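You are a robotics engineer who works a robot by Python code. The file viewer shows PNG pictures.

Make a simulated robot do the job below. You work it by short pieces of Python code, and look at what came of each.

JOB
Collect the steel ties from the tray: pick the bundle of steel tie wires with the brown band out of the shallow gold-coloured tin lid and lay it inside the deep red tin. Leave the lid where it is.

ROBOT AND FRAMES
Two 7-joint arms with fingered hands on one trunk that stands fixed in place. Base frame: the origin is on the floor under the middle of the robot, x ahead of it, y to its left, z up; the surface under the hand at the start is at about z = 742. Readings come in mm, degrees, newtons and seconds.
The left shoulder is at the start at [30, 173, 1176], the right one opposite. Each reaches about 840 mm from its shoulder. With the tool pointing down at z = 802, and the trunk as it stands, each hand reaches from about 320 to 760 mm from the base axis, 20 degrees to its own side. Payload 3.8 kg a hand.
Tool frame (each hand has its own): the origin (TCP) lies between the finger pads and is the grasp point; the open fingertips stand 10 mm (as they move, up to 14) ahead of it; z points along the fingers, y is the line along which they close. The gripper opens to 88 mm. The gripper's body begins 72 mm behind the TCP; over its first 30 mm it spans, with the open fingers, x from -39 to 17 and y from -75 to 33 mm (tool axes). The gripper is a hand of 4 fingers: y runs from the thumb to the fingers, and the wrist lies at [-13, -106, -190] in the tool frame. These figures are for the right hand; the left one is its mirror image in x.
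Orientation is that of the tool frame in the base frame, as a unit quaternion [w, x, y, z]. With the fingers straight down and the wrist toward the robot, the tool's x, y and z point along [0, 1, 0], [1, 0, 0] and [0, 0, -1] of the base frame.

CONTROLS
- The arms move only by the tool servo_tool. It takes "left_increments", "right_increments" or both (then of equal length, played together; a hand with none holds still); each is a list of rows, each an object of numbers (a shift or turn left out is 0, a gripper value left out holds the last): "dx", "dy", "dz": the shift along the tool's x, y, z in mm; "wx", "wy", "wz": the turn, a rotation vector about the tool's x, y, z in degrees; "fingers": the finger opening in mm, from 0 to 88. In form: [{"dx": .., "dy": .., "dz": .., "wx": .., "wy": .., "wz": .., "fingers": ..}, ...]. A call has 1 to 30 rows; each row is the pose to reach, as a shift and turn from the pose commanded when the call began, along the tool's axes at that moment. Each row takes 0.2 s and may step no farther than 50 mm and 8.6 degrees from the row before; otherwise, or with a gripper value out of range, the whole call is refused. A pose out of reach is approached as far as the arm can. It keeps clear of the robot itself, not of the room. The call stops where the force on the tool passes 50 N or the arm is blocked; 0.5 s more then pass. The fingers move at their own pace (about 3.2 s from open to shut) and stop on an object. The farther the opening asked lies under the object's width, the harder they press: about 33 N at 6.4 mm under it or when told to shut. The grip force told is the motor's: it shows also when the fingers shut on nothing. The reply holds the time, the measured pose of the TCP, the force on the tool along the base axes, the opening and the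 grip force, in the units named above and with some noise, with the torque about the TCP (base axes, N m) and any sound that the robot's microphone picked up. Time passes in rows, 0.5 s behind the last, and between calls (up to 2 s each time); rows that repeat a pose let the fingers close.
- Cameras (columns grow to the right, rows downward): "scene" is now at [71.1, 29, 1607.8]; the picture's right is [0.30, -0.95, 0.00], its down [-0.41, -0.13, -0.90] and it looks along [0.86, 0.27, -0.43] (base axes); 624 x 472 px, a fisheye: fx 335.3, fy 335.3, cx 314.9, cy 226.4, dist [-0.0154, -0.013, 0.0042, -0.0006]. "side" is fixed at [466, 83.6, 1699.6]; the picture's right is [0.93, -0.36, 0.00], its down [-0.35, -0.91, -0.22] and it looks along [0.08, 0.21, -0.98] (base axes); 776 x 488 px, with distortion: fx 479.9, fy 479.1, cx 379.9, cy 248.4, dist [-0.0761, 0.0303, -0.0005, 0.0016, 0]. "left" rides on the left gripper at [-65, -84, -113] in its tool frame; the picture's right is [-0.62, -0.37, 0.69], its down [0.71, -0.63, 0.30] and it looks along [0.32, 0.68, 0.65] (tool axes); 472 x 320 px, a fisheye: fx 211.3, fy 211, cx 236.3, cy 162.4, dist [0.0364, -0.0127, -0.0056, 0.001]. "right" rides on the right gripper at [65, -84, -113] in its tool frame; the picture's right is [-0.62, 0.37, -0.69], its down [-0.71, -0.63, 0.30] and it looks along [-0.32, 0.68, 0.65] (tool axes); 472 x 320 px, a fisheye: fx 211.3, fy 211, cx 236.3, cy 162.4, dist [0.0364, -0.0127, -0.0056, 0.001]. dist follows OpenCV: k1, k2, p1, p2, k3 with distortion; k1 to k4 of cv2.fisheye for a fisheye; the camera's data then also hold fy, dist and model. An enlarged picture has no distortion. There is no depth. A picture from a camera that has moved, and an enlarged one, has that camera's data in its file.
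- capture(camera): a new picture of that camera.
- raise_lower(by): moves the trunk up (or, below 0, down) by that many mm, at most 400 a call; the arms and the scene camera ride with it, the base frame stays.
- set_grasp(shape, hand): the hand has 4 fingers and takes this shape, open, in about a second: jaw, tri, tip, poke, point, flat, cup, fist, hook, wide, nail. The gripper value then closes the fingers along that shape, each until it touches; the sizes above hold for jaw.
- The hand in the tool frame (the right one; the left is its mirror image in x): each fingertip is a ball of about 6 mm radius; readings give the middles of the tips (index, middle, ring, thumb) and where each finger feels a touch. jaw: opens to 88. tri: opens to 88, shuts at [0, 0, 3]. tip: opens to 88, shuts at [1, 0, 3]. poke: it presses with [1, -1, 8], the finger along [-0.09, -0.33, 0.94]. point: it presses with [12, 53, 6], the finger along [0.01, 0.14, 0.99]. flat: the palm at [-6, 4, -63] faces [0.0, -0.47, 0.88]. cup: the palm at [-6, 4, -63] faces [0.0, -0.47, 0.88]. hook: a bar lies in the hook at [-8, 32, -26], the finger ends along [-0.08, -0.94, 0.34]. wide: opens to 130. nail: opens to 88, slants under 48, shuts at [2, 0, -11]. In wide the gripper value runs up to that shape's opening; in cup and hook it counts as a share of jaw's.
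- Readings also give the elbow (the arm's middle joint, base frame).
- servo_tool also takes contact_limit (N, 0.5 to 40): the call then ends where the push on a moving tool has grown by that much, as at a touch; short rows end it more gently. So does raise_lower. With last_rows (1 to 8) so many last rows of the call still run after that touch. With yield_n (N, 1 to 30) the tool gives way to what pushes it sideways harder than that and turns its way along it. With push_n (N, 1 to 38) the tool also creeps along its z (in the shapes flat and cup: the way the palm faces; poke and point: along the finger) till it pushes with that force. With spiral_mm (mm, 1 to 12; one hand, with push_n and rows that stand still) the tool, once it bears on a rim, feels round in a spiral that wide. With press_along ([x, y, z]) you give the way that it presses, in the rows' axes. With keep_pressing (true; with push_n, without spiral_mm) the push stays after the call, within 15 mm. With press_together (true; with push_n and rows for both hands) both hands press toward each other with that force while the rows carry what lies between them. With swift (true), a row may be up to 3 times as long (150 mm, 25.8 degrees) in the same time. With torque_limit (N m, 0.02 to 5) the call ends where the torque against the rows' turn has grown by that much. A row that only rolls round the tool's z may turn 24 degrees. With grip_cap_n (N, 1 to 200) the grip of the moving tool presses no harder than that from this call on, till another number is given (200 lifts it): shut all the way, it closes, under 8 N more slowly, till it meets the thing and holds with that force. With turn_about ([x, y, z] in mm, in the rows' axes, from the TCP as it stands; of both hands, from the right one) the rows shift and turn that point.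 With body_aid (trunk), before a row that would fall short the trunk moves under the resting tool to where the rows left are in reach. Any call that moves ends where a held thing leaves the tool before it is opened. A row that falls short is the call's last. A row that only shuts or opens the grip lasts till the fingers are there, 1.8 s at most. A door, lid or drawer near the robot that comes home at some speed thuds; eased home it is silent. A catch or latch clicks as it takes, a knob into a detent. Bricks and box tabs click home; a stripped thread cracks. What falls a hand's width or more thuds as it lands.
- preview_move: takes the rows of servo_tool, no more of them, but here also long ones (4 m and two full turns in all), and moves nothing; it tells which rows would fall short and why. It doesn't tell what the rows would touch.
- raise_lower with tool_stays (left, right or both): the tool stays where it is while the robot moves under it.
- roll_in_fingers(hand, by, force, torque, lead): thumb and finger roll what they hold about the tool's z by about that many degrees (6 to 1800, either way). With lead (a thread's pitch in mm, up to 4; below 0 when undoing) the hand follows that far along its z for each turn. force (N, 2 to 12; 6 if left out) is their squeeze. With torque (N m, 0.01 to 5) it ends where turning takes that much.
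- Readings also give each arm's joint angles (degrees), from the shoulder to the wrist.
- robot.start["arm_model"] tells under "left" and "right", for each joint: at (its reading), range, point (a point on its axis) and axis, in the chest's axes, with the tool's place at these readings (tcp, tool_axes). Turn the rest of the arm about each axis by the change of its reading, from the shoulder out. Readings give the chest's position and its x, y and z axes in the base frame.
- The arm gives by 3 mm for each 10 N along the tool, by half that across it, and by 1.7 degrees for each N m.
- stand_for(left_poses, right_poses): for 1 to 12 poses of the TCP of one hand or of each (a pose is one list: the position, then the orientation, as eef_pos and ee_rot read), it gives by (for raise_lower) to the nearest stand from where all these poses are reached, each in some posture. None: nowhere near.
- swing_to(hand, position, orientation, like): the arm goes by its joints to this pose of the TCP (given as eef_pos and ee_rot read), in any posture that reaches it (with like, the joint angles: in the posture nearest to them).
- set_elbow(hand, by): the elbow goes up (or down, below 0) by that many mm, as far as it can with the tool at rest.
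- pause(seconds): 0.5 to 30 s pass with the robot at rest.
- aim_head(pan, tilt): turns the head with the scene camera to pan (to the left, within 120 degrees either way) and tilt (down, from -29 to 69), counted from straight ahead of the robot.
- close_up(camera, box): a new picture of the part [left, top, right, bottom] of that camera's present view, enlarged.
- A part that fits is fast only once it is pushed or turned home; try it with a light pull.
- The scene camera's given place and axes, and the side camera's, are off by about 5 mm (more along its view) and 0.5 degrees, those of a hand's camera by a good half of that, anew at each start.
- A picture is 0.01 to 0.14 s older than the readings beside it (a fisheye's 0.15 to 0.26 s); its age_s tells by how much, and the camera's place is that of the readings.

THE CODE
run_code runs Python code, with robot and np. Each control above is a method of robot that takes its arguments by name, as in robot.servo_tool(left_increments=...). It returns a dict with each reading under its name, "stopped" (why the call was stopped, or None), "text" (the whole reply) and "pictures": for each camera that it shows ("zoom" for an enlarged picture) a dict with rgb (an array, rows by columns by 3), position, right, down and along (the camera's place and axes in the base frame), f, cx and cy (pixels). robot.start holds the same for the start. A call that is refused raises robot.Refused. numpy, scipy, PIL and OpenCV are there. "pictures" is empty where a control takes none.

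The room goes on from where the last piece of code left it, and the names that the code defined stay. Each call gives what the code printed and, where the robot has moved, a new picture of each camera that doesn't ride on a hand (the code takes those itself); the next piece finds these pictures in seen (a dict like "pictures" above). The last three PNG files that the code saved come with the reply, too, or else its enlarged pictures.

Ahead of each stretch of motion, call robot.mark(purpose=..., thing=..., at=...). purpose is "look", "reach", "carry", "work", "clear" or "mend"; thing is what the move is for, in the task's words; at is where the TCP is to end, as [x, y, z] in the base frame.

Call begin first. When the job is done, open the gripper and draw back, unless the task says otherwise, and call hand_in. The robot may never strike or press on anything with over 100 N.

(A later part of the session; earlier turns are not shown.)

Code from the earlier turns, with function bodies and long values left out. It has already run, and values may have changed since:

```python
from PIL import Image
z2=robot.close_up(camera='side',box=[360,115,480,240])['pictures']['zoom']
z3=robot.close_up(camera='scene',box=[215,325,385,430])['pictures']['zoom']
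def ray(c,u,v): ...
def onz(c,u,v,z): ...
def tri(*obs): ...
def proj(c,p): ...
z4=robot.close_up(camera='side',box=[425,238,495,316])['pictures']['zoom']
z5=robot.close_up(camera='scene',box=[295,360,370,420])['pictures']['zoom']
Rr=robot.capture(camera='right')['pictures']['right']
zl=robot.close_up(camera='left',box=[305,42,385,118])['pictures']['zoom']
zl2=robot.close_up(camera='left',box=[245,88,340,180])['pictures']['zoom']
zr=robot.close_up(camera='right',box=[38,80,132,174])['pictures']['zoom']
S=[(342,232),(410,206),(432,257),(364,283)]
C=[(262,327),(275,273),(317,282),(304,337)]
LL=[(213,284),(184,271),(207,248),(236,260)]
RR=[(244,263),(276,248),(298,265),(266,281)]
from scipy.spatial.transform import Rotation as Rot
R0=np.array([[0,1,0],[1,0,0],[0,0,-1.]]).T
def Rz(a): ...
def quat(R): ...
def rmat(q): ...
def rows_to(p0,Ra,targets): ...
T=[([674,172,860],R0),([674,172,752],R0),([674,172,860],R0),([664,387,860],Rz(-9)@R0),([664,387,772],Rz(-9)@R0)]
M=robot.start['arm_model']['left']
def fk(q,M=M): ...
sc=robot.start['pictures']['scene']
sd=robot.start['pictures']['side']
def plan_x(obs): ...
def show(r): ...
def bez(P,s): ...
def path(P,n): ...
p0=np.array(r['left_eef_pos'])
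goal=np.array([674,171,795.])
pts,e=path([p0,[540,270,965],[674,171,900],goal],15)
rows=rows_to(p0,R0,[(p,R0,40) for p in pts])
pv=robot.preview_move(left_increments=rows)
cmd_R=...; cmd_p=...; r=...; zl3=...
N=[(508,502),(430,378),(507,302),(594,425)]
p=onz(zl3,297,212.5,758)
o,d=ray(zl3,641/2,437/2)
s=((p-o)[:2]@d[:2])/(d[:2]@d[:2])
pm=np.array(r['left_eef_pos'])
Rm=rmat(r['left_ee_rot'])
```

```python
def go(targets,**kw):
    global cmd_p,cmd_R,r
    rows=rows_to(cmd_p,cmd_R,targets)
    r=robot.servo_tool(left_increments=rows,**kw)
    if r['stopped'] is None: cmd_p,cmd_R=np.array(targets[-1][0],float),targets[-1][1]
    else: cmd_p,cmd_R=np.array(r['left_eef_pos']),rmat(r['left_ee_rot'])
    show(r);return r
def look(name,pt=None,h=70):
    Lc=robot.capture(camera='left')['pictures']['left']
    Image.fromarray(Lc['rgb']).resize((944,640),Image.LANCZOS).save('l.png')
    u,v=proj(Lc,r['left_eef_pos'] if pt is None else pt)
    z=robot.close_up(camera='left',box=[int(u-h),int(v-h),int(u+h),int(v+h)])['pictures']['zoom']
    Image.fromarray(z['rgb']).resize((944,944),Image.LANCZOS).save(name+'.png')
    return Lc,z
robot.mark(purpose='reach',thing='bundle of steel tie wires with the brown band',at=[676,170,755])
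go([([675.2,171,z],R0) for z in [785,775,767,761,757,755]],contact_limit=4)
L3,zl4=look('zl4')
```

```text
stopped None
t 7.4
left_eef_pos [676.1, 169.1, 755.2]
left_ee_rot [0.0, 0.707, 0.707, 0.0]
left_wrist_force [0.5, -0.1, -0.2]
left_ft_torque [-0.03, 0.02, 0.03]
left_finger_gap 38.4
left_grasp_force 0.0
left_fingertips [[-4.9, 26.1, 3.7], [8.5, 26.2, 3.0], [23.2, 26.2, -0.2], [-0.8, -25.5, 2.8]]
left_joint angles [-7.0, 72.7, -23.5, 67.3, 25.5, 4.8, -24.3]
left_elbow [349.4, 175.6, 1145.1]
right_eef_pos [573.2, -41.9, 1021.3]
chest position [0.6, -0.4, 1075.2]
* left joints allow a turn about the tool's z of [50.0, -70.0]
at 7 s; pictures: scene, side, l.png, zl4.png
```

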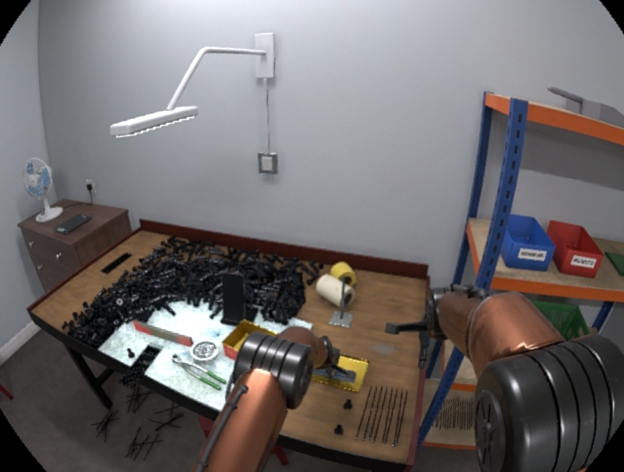

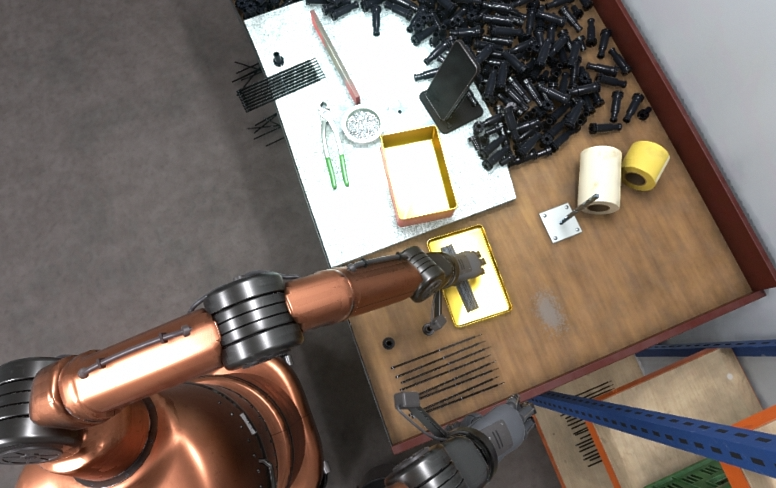

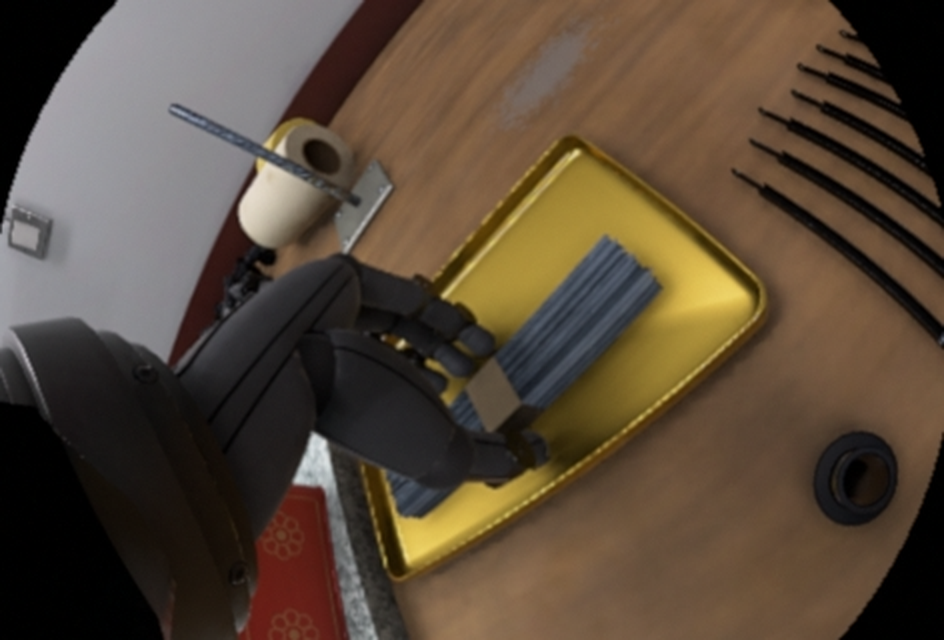

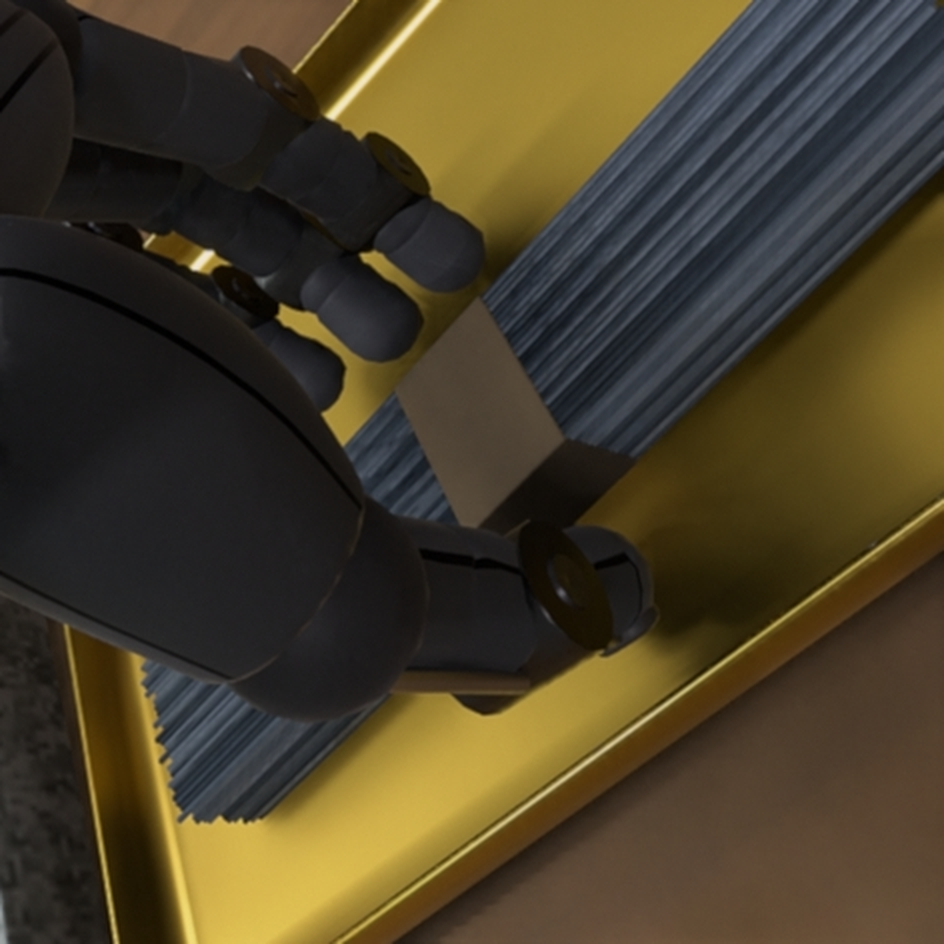

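```python
for a,b in [((430,378),(395,392)),((507,302),(480,296)),((594,425),(567,439))]:
    print(tri((zl3,a[0]/2,a[1]/2),(zl4,b[0]/2,b[1]/2)))
go([([675.2,171,754.2],R0,12)]*6,grip_cap_n=22)
L4,zl5=look('zl5')
```

```text
(array([693.7, 179.2, 749.5]), [0.0, 0.0])
(array([692.8, 160.3, 751. ]), [0.2, 0.2])
(array([668.9, 160.6, 749.9]), [0.2, 0.2])
stopped None
t 9.7
left_eef_pos [675.9, 170.8, 755.3]
left_ee_rot [0.001, 0.707, 0.707, 0.0]
left_wrist_force [0.5, 0.5, -0.3]
left_ft_torque [0.0, -0.01, 0.03]
left_finger_gap 19.3
left_grasp_force 22.0
left_fingertips [[-4.9, 15.9, 2.8], [8.6, 15.4, 2.4], [23.1, 15.0, 0.1], [-0.8, -15.0, 3.0]]
left_joint angles [-6.8, 72.7, -23.3, 67.4, 25.4, 4.6, -24.4]
left_elbow [349.4, 175.6, 1145.1]
right_eef_pos [573.3, -41.9, 1021.2]
chest position [0.7, -0.3, 1075.2]
* left_mean force [0.12, 0.24, 0.07]
* left_touch [[-5.7, 13.3, 3.7], [9.2, 11.8, 2.6], [22.8, 10.9, -0.1], [-1.7, -11.0, 1.6]]
* right_mean force [0.03, 0.08, -0.2]
* left joints allow a turn about the tool's z of [50.0, -70.0]
at 10 s; pictures: scene, side, l.png, zl5.png
```

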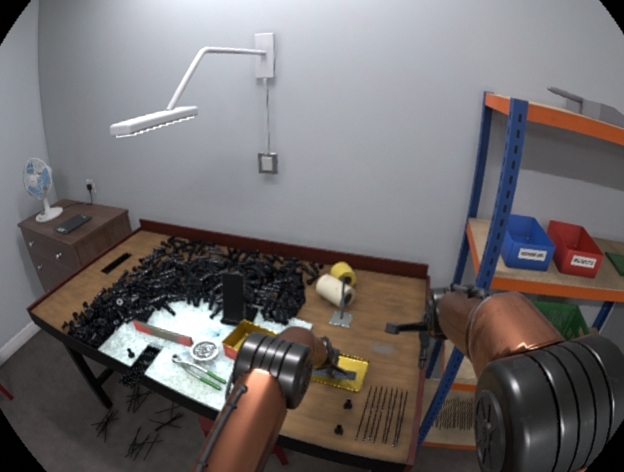

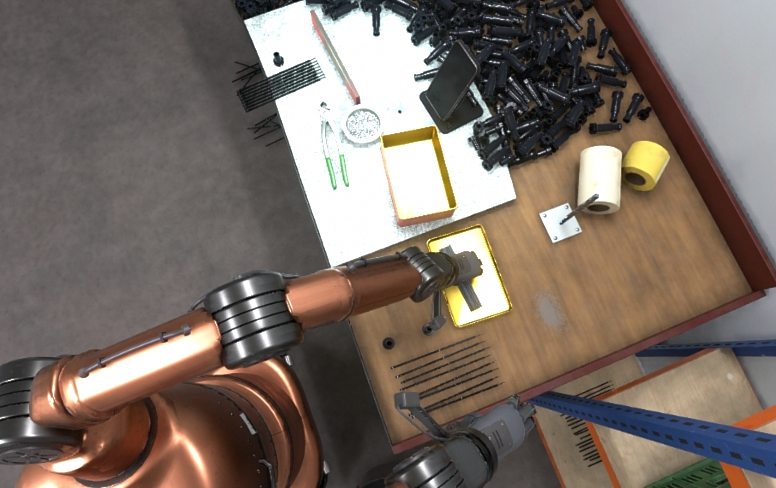

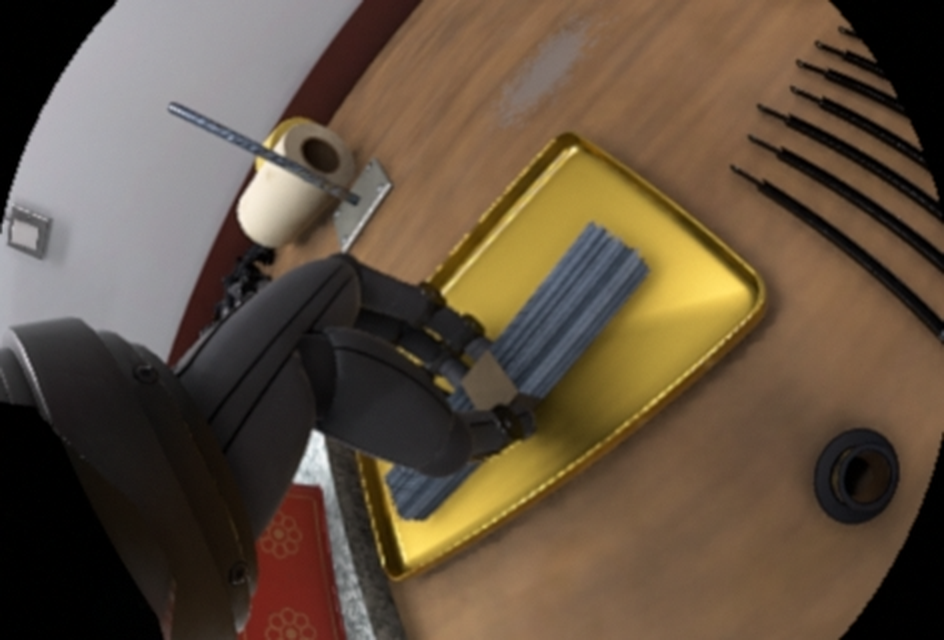

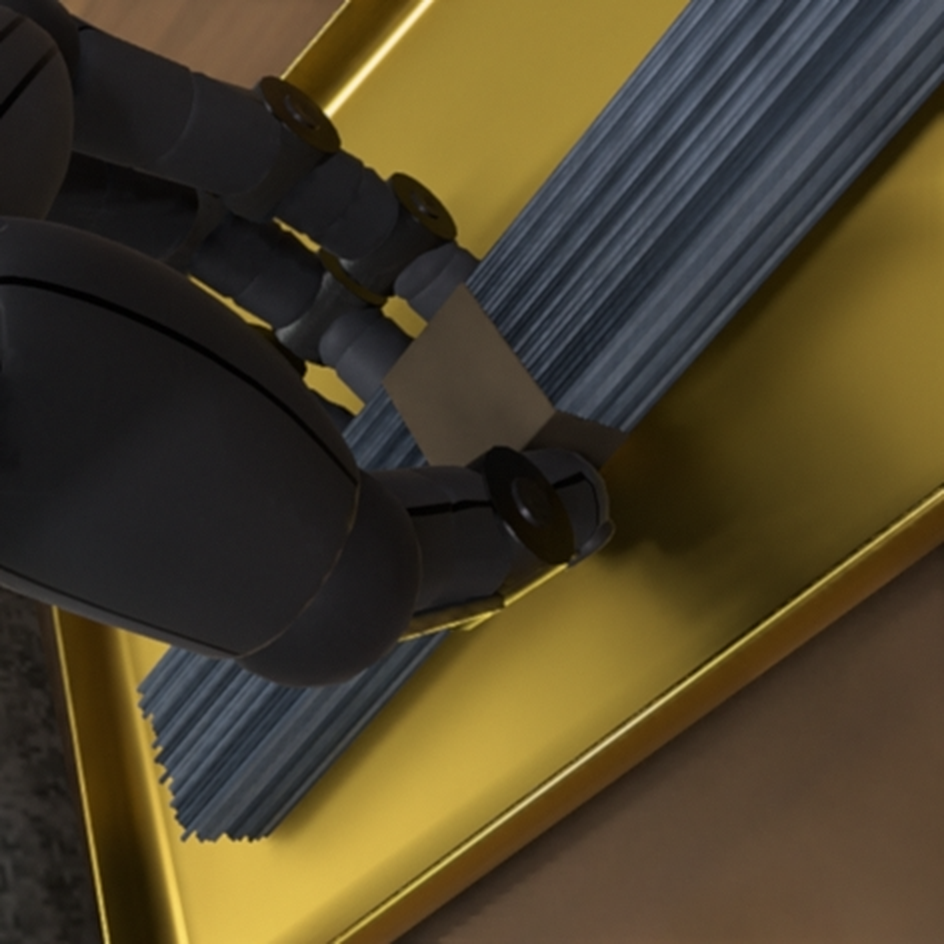

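```python
a=onz(zl5,690/2,0,757);b=onz(zl5,343/2,433/2,757);yaw_b=np.degrees(np.arctan2(-(b-a)[0],(b-a)[1]))
a0=onz(zl4,750/2,0,757);b0=onz(zl4,345/2,448/2,757);yaw_0=np.degrees(np.arctan2(-(b0-a0)[0],(b0-a0)[1]))
print('bundle yaw now',yaw_b,'before',yaw_0)
yaw=-9.4-(yaw_b-yaw_0)
assert -17<yaw<-8
robot.mark(purpose='carry',thing='bundle of steel tie wires with the brown band, into the deep red tin',at=[669,389,777])
p0=cmd_p.copy();goal=np.array([668.5,389,852.])
pts,e=path([p0,p0+[0,0,110],p0+[0,0,150],[669,370,905],goal],18)
tg=[(p,Rz(yaw*np.clip((x-0.15)/0.7,0,1))@R0) for p,x in zip(pts,e)]
print(np.round(pts,0))
pv=robot.preview_move(left_increments=rows_to(cmd_p,cmd_R,tg+[([668.5,389,772],tg[-1][1])]));print(pv['text'])
if 'every row is in reach' in pv['text']:
    go(tg)
    L5,zl6=look('zl6',pt=[669,389,820],h=110)
    zs=robot.close_up(camera='side',box=[360,115,480,240])['pictures']['zoom'];Image.fromarray(zs['rgb']).save('zs.png')
```

```text
bundle yaw now 4.680797245836133 before 0.8342738828579289
[[675. 171. 757.]
 [675. 171. 765.]
 [675. 171. 778.]
 [675. 172. 795.]
 [675. 174. 815.]
 [675. 180. 837.]
 [675. 193. 858.]
 [674. 214. 874.]
 [673. 239. 883.]
 [672. 265. 887.]
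 [671. 292. 888.]
 [671. 316. 887.]
 [670. 339. 883.]
 [669. 358. 877.]
 [669. 373. 869.]
 [669. 383. 861.]
 [669. 388. 855.]
 [668. 389. 852.]]
every row is in reach
left fingertips at the last pose, as now bent (base frame): [[684.0, 379.0, 769.0], [687.0, 393.0, 769.0], [689.0, 407.0, 772.0], [654.0, 390.0, 770.0]]
stopped None
t 13.6
left_eef_pos [668.9, 388.8, 851.1]
left_ee_rot [-0.001, 0.783, 0.621, -0.003]
left_wrist_force [0.2, 0.2, -2.7]
left_ft_torque [0.01, -0.01, 0.04]
left_finger_gap 19.3
left_grasp_force 22.1
left_fingertips [[-4.9, 15.9, 2.8], [8.6, 15.4, 2.4], [23.1, 15.8, 1.3], [0.0, -15.4, 2.2]]
left_joint angles [21.6, 61.9, -8.1, 47.9, 22.3, 35.4, -56.8]
left_elbow [308.5, 321.6, 1153.1]
right_eef_pos [573.4, -41.7, 1021.1]
chest position [0.8, -0.1, 1075.0]
* left_touch [[-6.2, 12.9, 2.7], [9.4, 12.0, 3.4], [23.6, 12.1, 1.0], [0.3, -12.0, 1.1]]
* left joints allow a turn about the tool's z of [20.0, -90.0]
at 14 s; pictures: scene, side, l.png, zl6.png, zs.png
```

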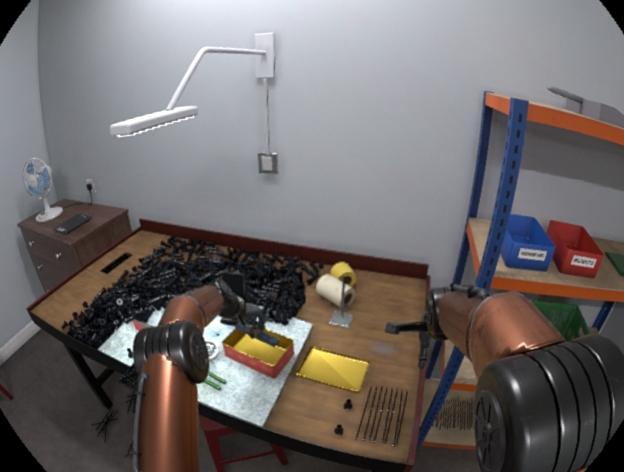

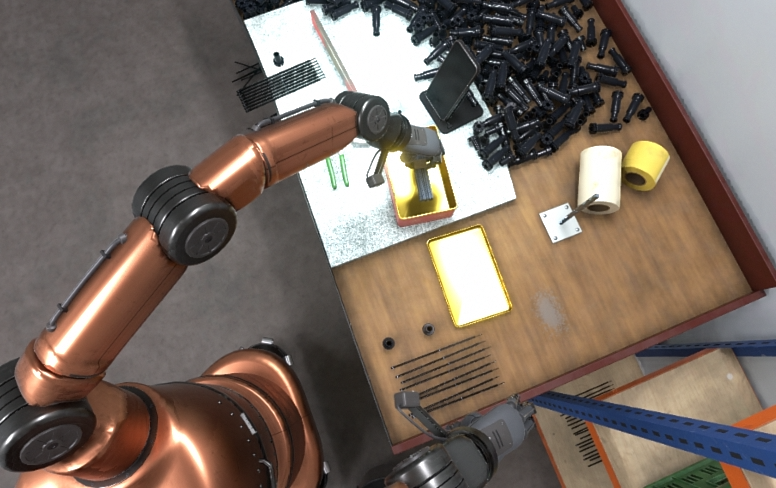

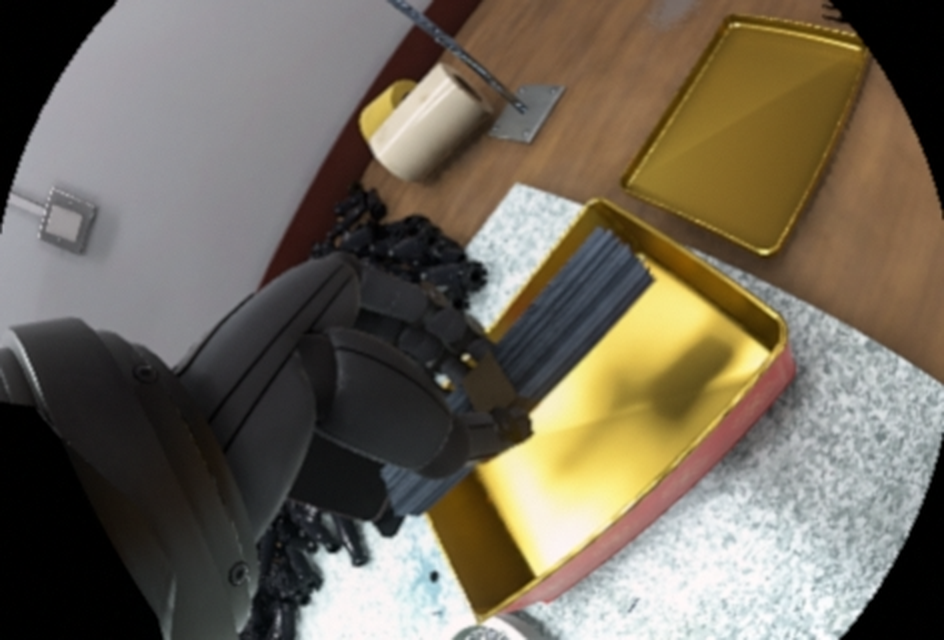

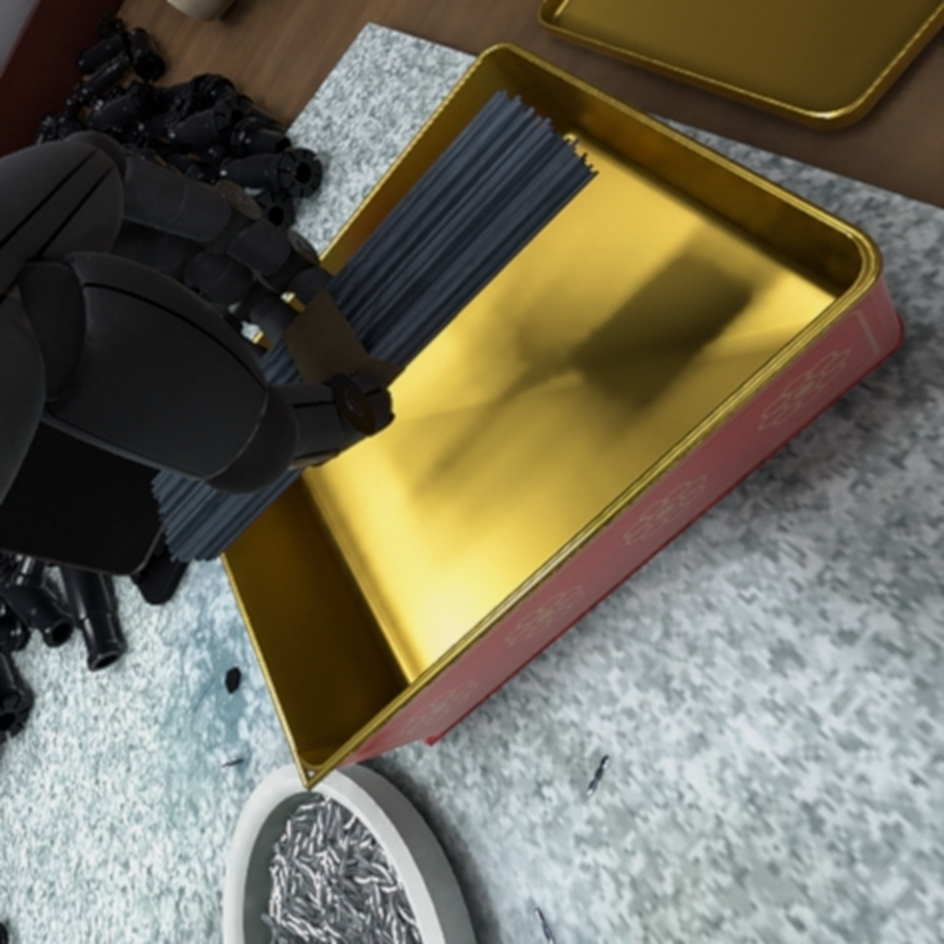

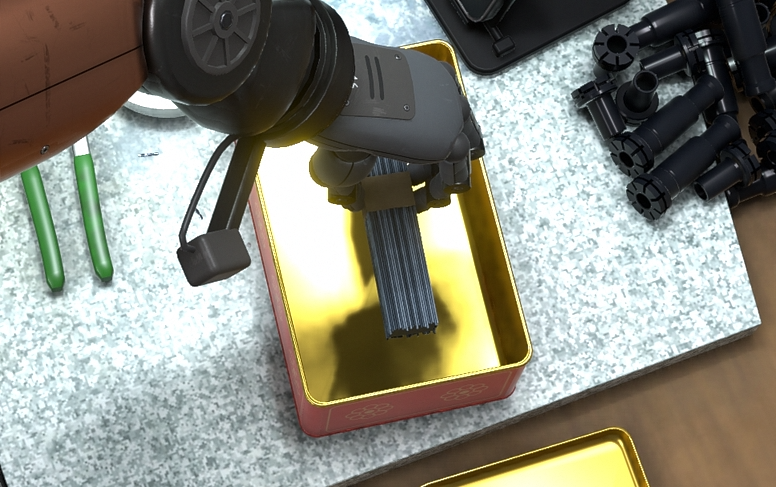

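```python
pm=np.array(r['left_eef_pos']);Rt=Rz(-9.4)
def loc(p):return (Rt.T@(p-pm)).round(1)
print('sharp corner',tri((z2,235,80),(z3,77,243),(zl2,100,410),(zl6,309/2,785/2)))
for zz in [817,821]:
    print('rim z',zz)
    for n,px in [('near',(560,556)),('near',(800,335)),('near',(345,750)),('far',(330,250)),('far',(455,90)),('right',(560,72)),('right',(830,215)),('left',(228,565)),('left',(295,750))]:
        print(n,loc(onz(zl6,px[0]/2,px[1]/2,zz)))
print('bundle',[loc(onz(zl6,a/2,b/2,853)) for a,b in [(503,91),(565,143),(152,485),(170,555)]])
print('side cam bundle',[loc(onz(zs,a,b,853)) for a,b in [(390,330),(437,324),(388,191)]])
print('side cam rim',[loc(onz(zs,a,b,820)) for a,b in [(283,300),(512,270),(420,383),(420,43)]])
```

```text
sharp corner (array([627.1, 486.6, 815.4]), [3.8, 0.7, 3.3, 3.6])
rim z 817
near [-54.   -5.  -34.1]
near [-52.7 -69.5 -34.1]
near [-54.8  69.7 -34.1]
far [ 56.6  -5.6 -34.1]
far [ 58.2 -69.7 -34.1]
right [ 31.5 -89.  -34.1]
right [-41.  -90.4 -34.1]
left [  4.1  85.2 -34.1]
left [-47.4  85.1 -34.1]
rim z 821
near [-54.9  -6.5 -30.1]
near [-53.7 -69.2 -30.1]
near [-55.7  66.2 -30.1]
far [ 52.7  -7.1 -30.1]
far [ 54.2 -69.5 -30.1]
right [ 28.2 -88.2 -30.1]
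right [-42.3 -89.5 -30.1]
left [  1.6  81.3 -30.1]
left [-48.5  81.2 -30.1]
bundle [array([ 10.9, -72.7,   1.9]), array([-10.2, -70.9,   1.9]), array([17.3, 67.2,  1.9]), array([-3.6, 68.3,  1.9])]
side cam bundle [array([-18.3, -70.2,   1.9]), array([  4.5, -71.8,   1.9]), array([-3.5, -0.5,  1.9])]
side cam rim [array([-62.1, -33.7, -31.1]), array([ 53.8, -41.5, -31.1]), array([ -4.7, -89.8, -31.1]), array([ 36.5,  88.8, -31.1])]
at 14 s; pictures: none, as the robot has not moved
```

```python
robot.mark(purpose='carry',thing='bundle of steel tie wires with the brown band, into the deep red tin',at=[671,389,775])
zz=[837,822,807,795,788,784,781.5]+list(np.arange(780,767,-1.3))
go([([669.5 if i==0 else 671,388.7,z],cmd_R) for i,z in enumerate(zz)],contact_limit=3)
print(r['text'])
L6,zl7=look('zl7',h=110)
zs=robot.close_up(camera='side',box=[360,115,480,240])['pictures']['zoom'];Image.fromarray(zs['rgb']).save('zs.png')
```

```text
stopped stopped in row 17 (left hand): the force on the tool changed by as much as was asked; the commanded pose now lies on the row's line, as far along as the tool got
t 19.1
left_eef_pos [672.1, 388.6, 772.6]
left_ee_rot [-0.001, 0.783, 0.621, -0.003]
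left_wrist_force [-0.4, 0.4, -0.7]
left_ft_torque [-0.01, 0.06, -0.01]
left_finger_gap 18.8
left_grasp_force 22.2
left_fingertips [[-4.9, 15.9, 2.8], [9.7, 15.9, 1.8], [23.2, 15.7, 0.2], [0.3, -16.0, 2.0]]
left_joint angles [25.0, 73.3, -5.7, 38.7, 22.5, 33.4, -59.5]
left_elbow [316.2, 324.5, 1083.6]
right_eef_pos [573.2, -41.8, 1021.2]
chest position [0.6, -0.2, 1075.0]
* left_touch [[-5.6, 12.5, 2.8], [8.4, 12.1, 1.8], [23.4, 12.0, 0.8], [-0.1, -12.4, 2.0]]
* left joints allow a turn about the tool's z of [10.0, -80.0]
* stopped in row 17 (left hand) the force on the tool changed by as much as was asked; the commanded pose now lies on the row's line, as far along as the tool got
t: 19.1
left_eef_pos: [672.1, 388.6, 772.6]
left_ee_rot: [-0.001, 0.783, 0.621, -0.003]
left_wrist_force: [-0.4, 0.4, -0.7]
left_ft_torque: [-0.01, 0.06, -0.01]
left_finger_gap: 18.8
left_grasp_force: 22.2
left_shape: jaw
left_fingertips: [[-4.9, 15.9, 2.8], [9.7, 15.9, 1.8], [23.2, 15.7, 0.2], [0.3, -16.0, 2.0]]
left_touch: [[-5.6, 12.5, 2.8], [8.4, 12.1, 1.8], [23.4, 12.0, 0.8], [-0.1, -12.4, 2.0]]
left_joint angles: [25.0, 73.3, -5.7, 38.7, 22.5, 33.4, -59.5]
left_elbow: [316.2, 324.5, 1083.6]
right_eef_pos: [573.2, -41.8, 1021.2]
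right_ee_rot: [0.0, 0.707, 0.707, 0.001]
right_wrist_force: [-0.2, 0.1, 0.3]
right_ft_torque: [0.03, 0.02, 0.01]
right_finger_gap: 87.9
right_grasp_force: 0.0
right_shape: jaw
right_fingertips: [[5.0, 49.0, 1.5], [-9.0, 50.4, 2.5], [-23.7, 50.7, -0.3], [-0.1, -50.7, 1.3]]
right_joint angles: [-51.3, 43.1, -46.6, 94.6, 2.8, 21.3, 13.1]
right_elbow: [200.8, -84.9, 1340.0]
left joints allow a turn about the tool's z of: [10.0, -80.0]
trunk travel left (down, up): [-83.0, 507.0]
chest position: [0.6, -0.2, 1075.0]
chest axes: [[1.0, 0.0, -0.0004], [0.0, 1.0, -0.0002], [0.0004, 0.0002, 1.0]]
head pan, tilt: [17.6, 25.6]
stopped in row 17 (left hand): the force on the tool changed by as much as was asked; the commanded pose now lies on the row's line, as far along as the tool got
at 19 s; pictures: scene, side, l.png, zl7.png, zs.png
```

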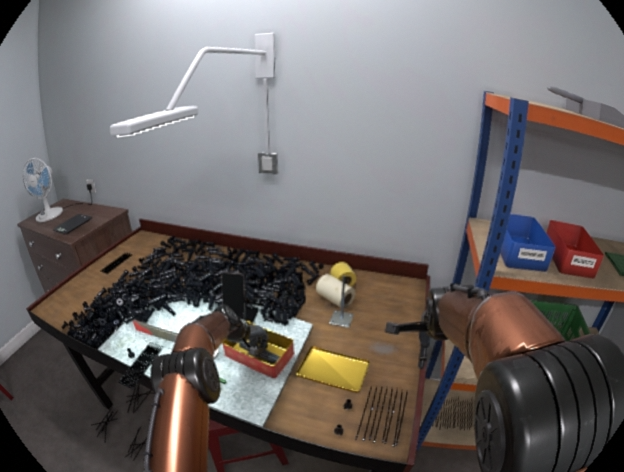

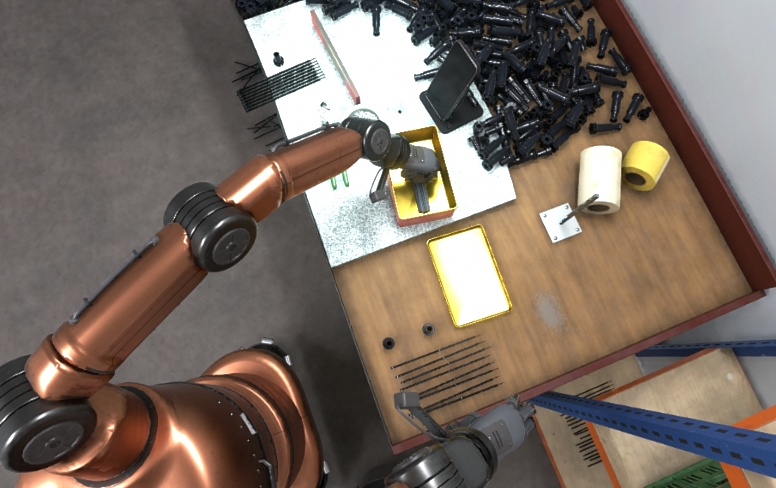

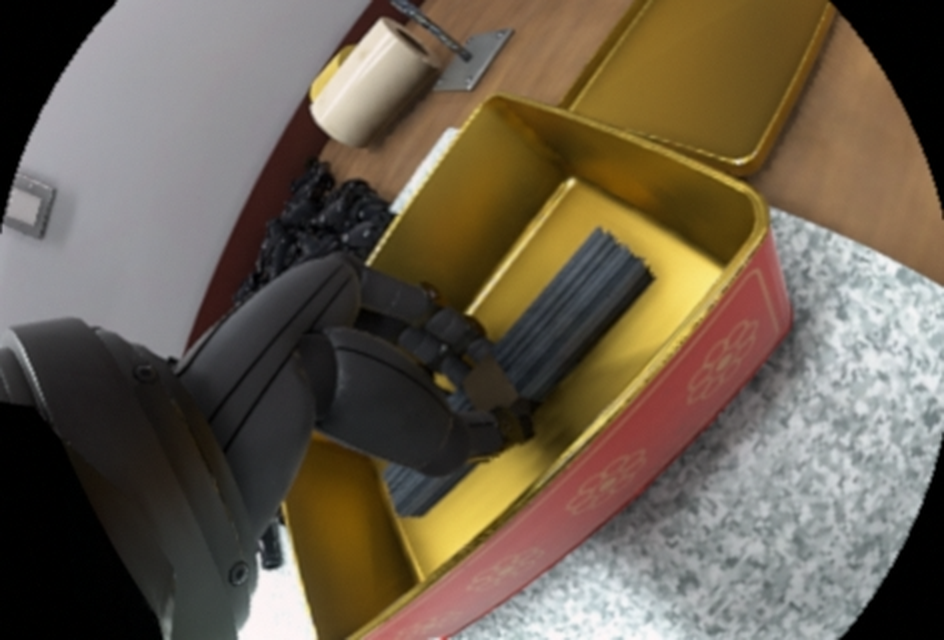

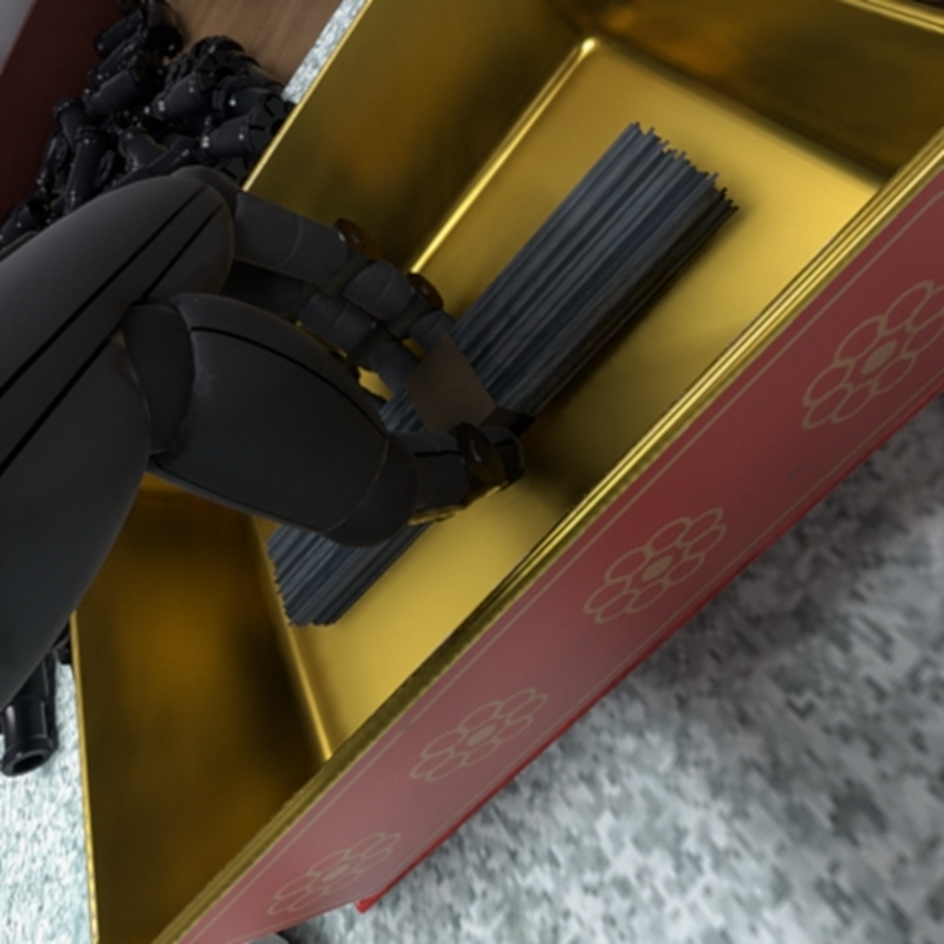

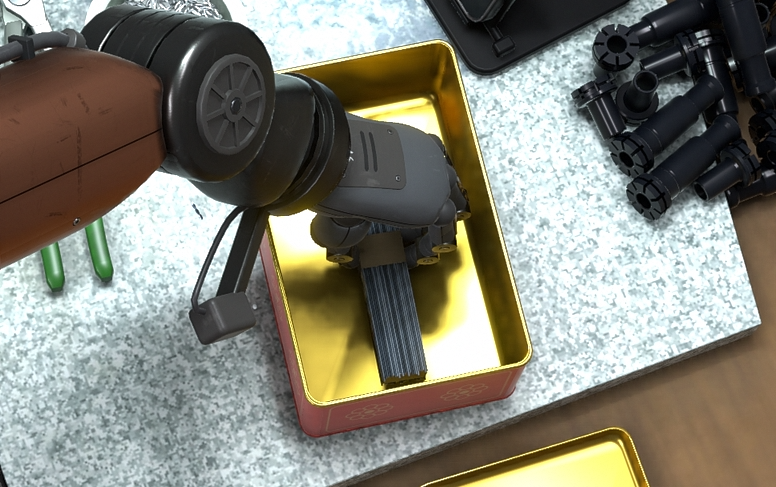

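```python
goal=np.array([600,398,940.])
robot.mark(purpose='clear',thing='bundle of steel tie wires in the deep red tin',at=goal.tolist())
p0=cmd_p.copy()
tg=[(p0,cmd_R,38)]+[(p0+[0,0,h],cmd_R,38) for h in [3,11,24,41,61,83]]
tg+=[(np.array(p,float),cmd_R,38) for p in [(668,389,879),(657,391,901),(640,393,919),(622,395,931),(607,397,938),goal]]
go(tg)
zs=robot.close_up(camera='side',box=[360,115,540,335])['pictures']['zoom'];Image.fromarray(zs['rgb']).save('zs.png')
L7,zl8=look('zl8',pt=[670,389,780],h=70)
```

```text
stopped None
t 22.7
left_eef_pos [598.4, 397.2, 938.8]
left_ee_rot [0.001, 0.784, 0.621, -0.001]
left_wrist_force [0.1, 0.0, 0.4]
left_ft_torque [0.02, -0.01, -0.02]
left_finger_gap 37.5
left_grasp_force 0.0
left_fingertips [[-5.4, 25.0, 3.5], [9.1, 25.7, 3.7], [24.0, 26.0, 1.2], [0.1, -26.1, 2.2]]
left_joint angles [22.5, 39.6, -5.4, 74.1, 20.7, 31.4, -59.7]
left_elbow [242.3, 339.2, 1253.7]
right_eef_pos [573.2, -41.8, 1021.2]
chest position [0.6, -0.3, 1075.0]
* left joints allow a turn about the tool's z of [40.0, -130.0]
at 23 s; pictures: scene, side, zs.png, l.png, zl8.png
```

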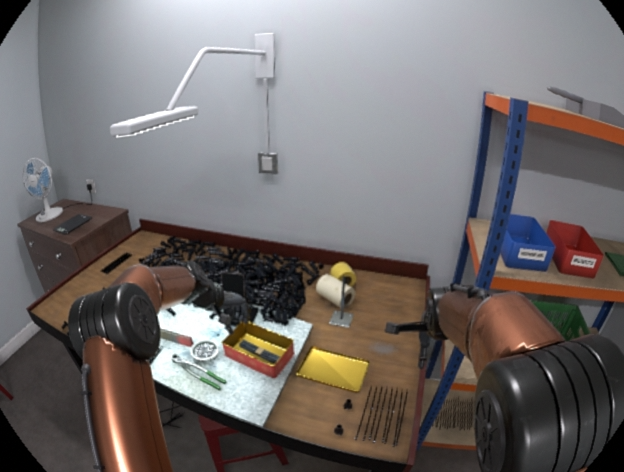

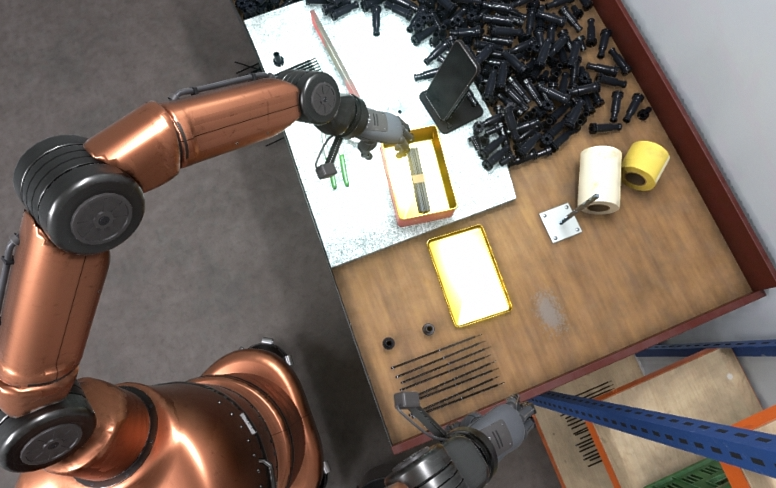

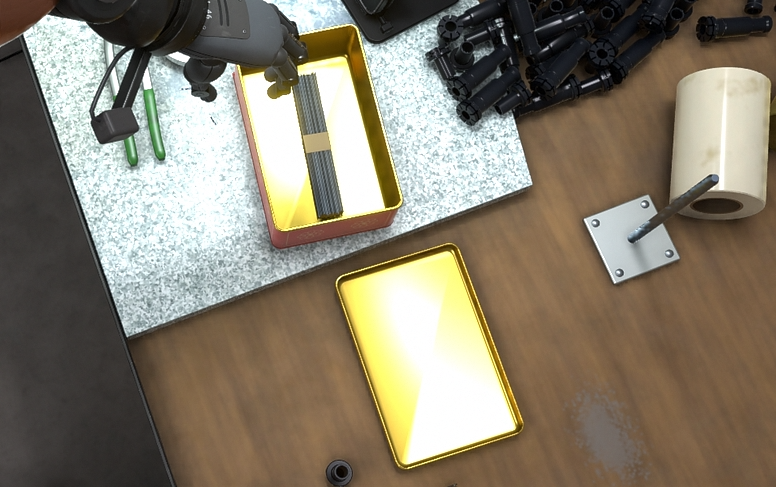

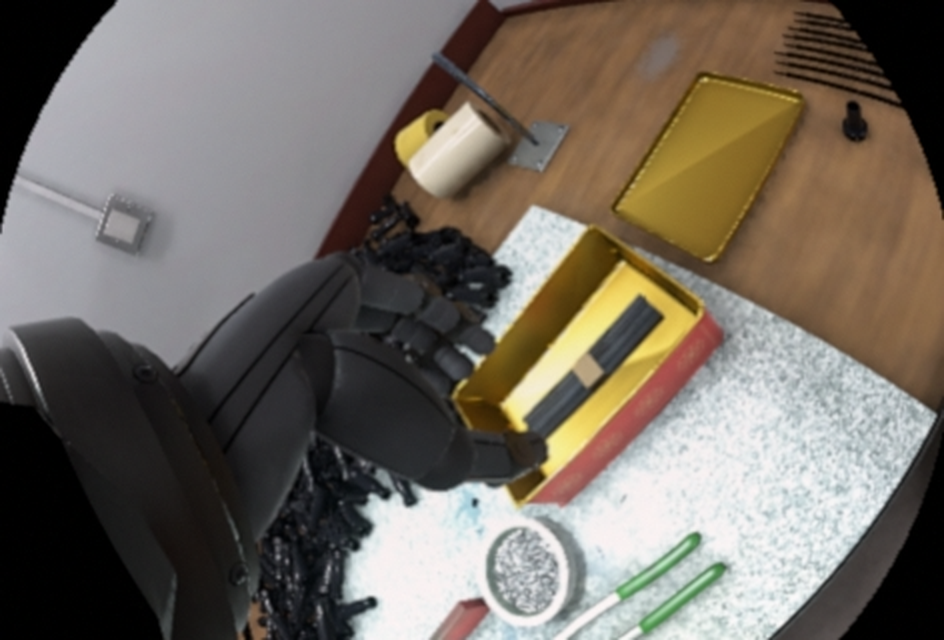

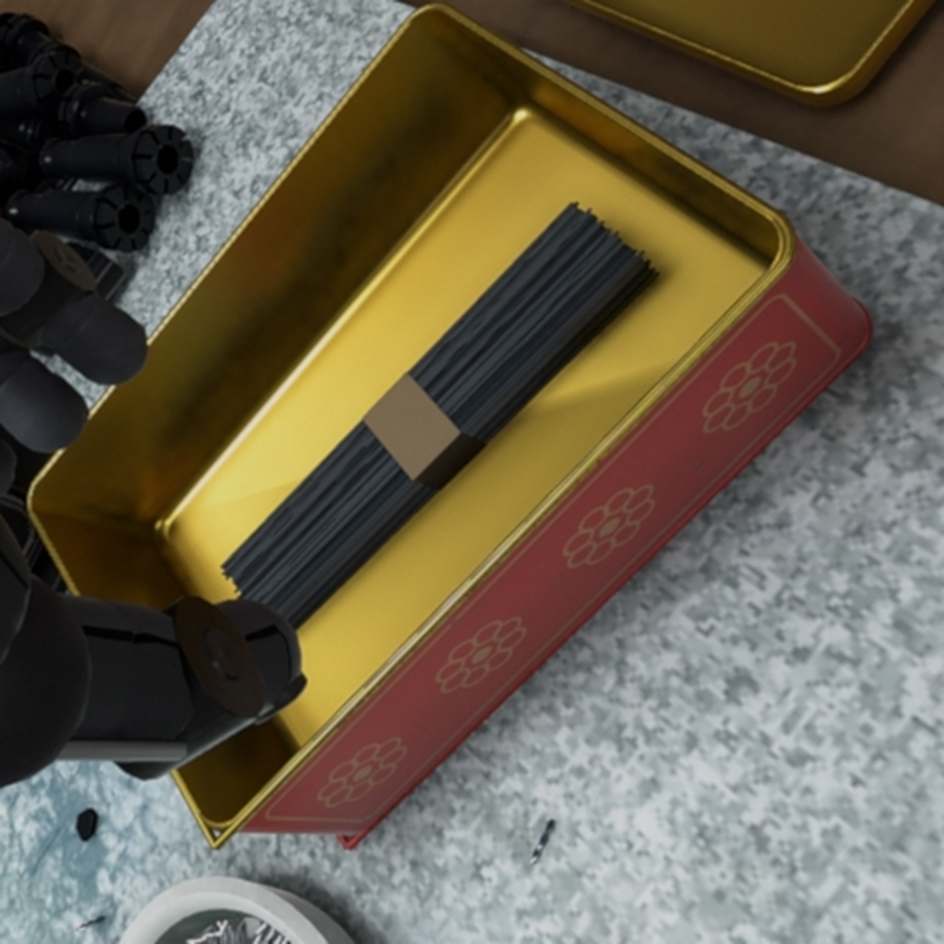

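Request:
hand_in()

```text
Handed in.
```

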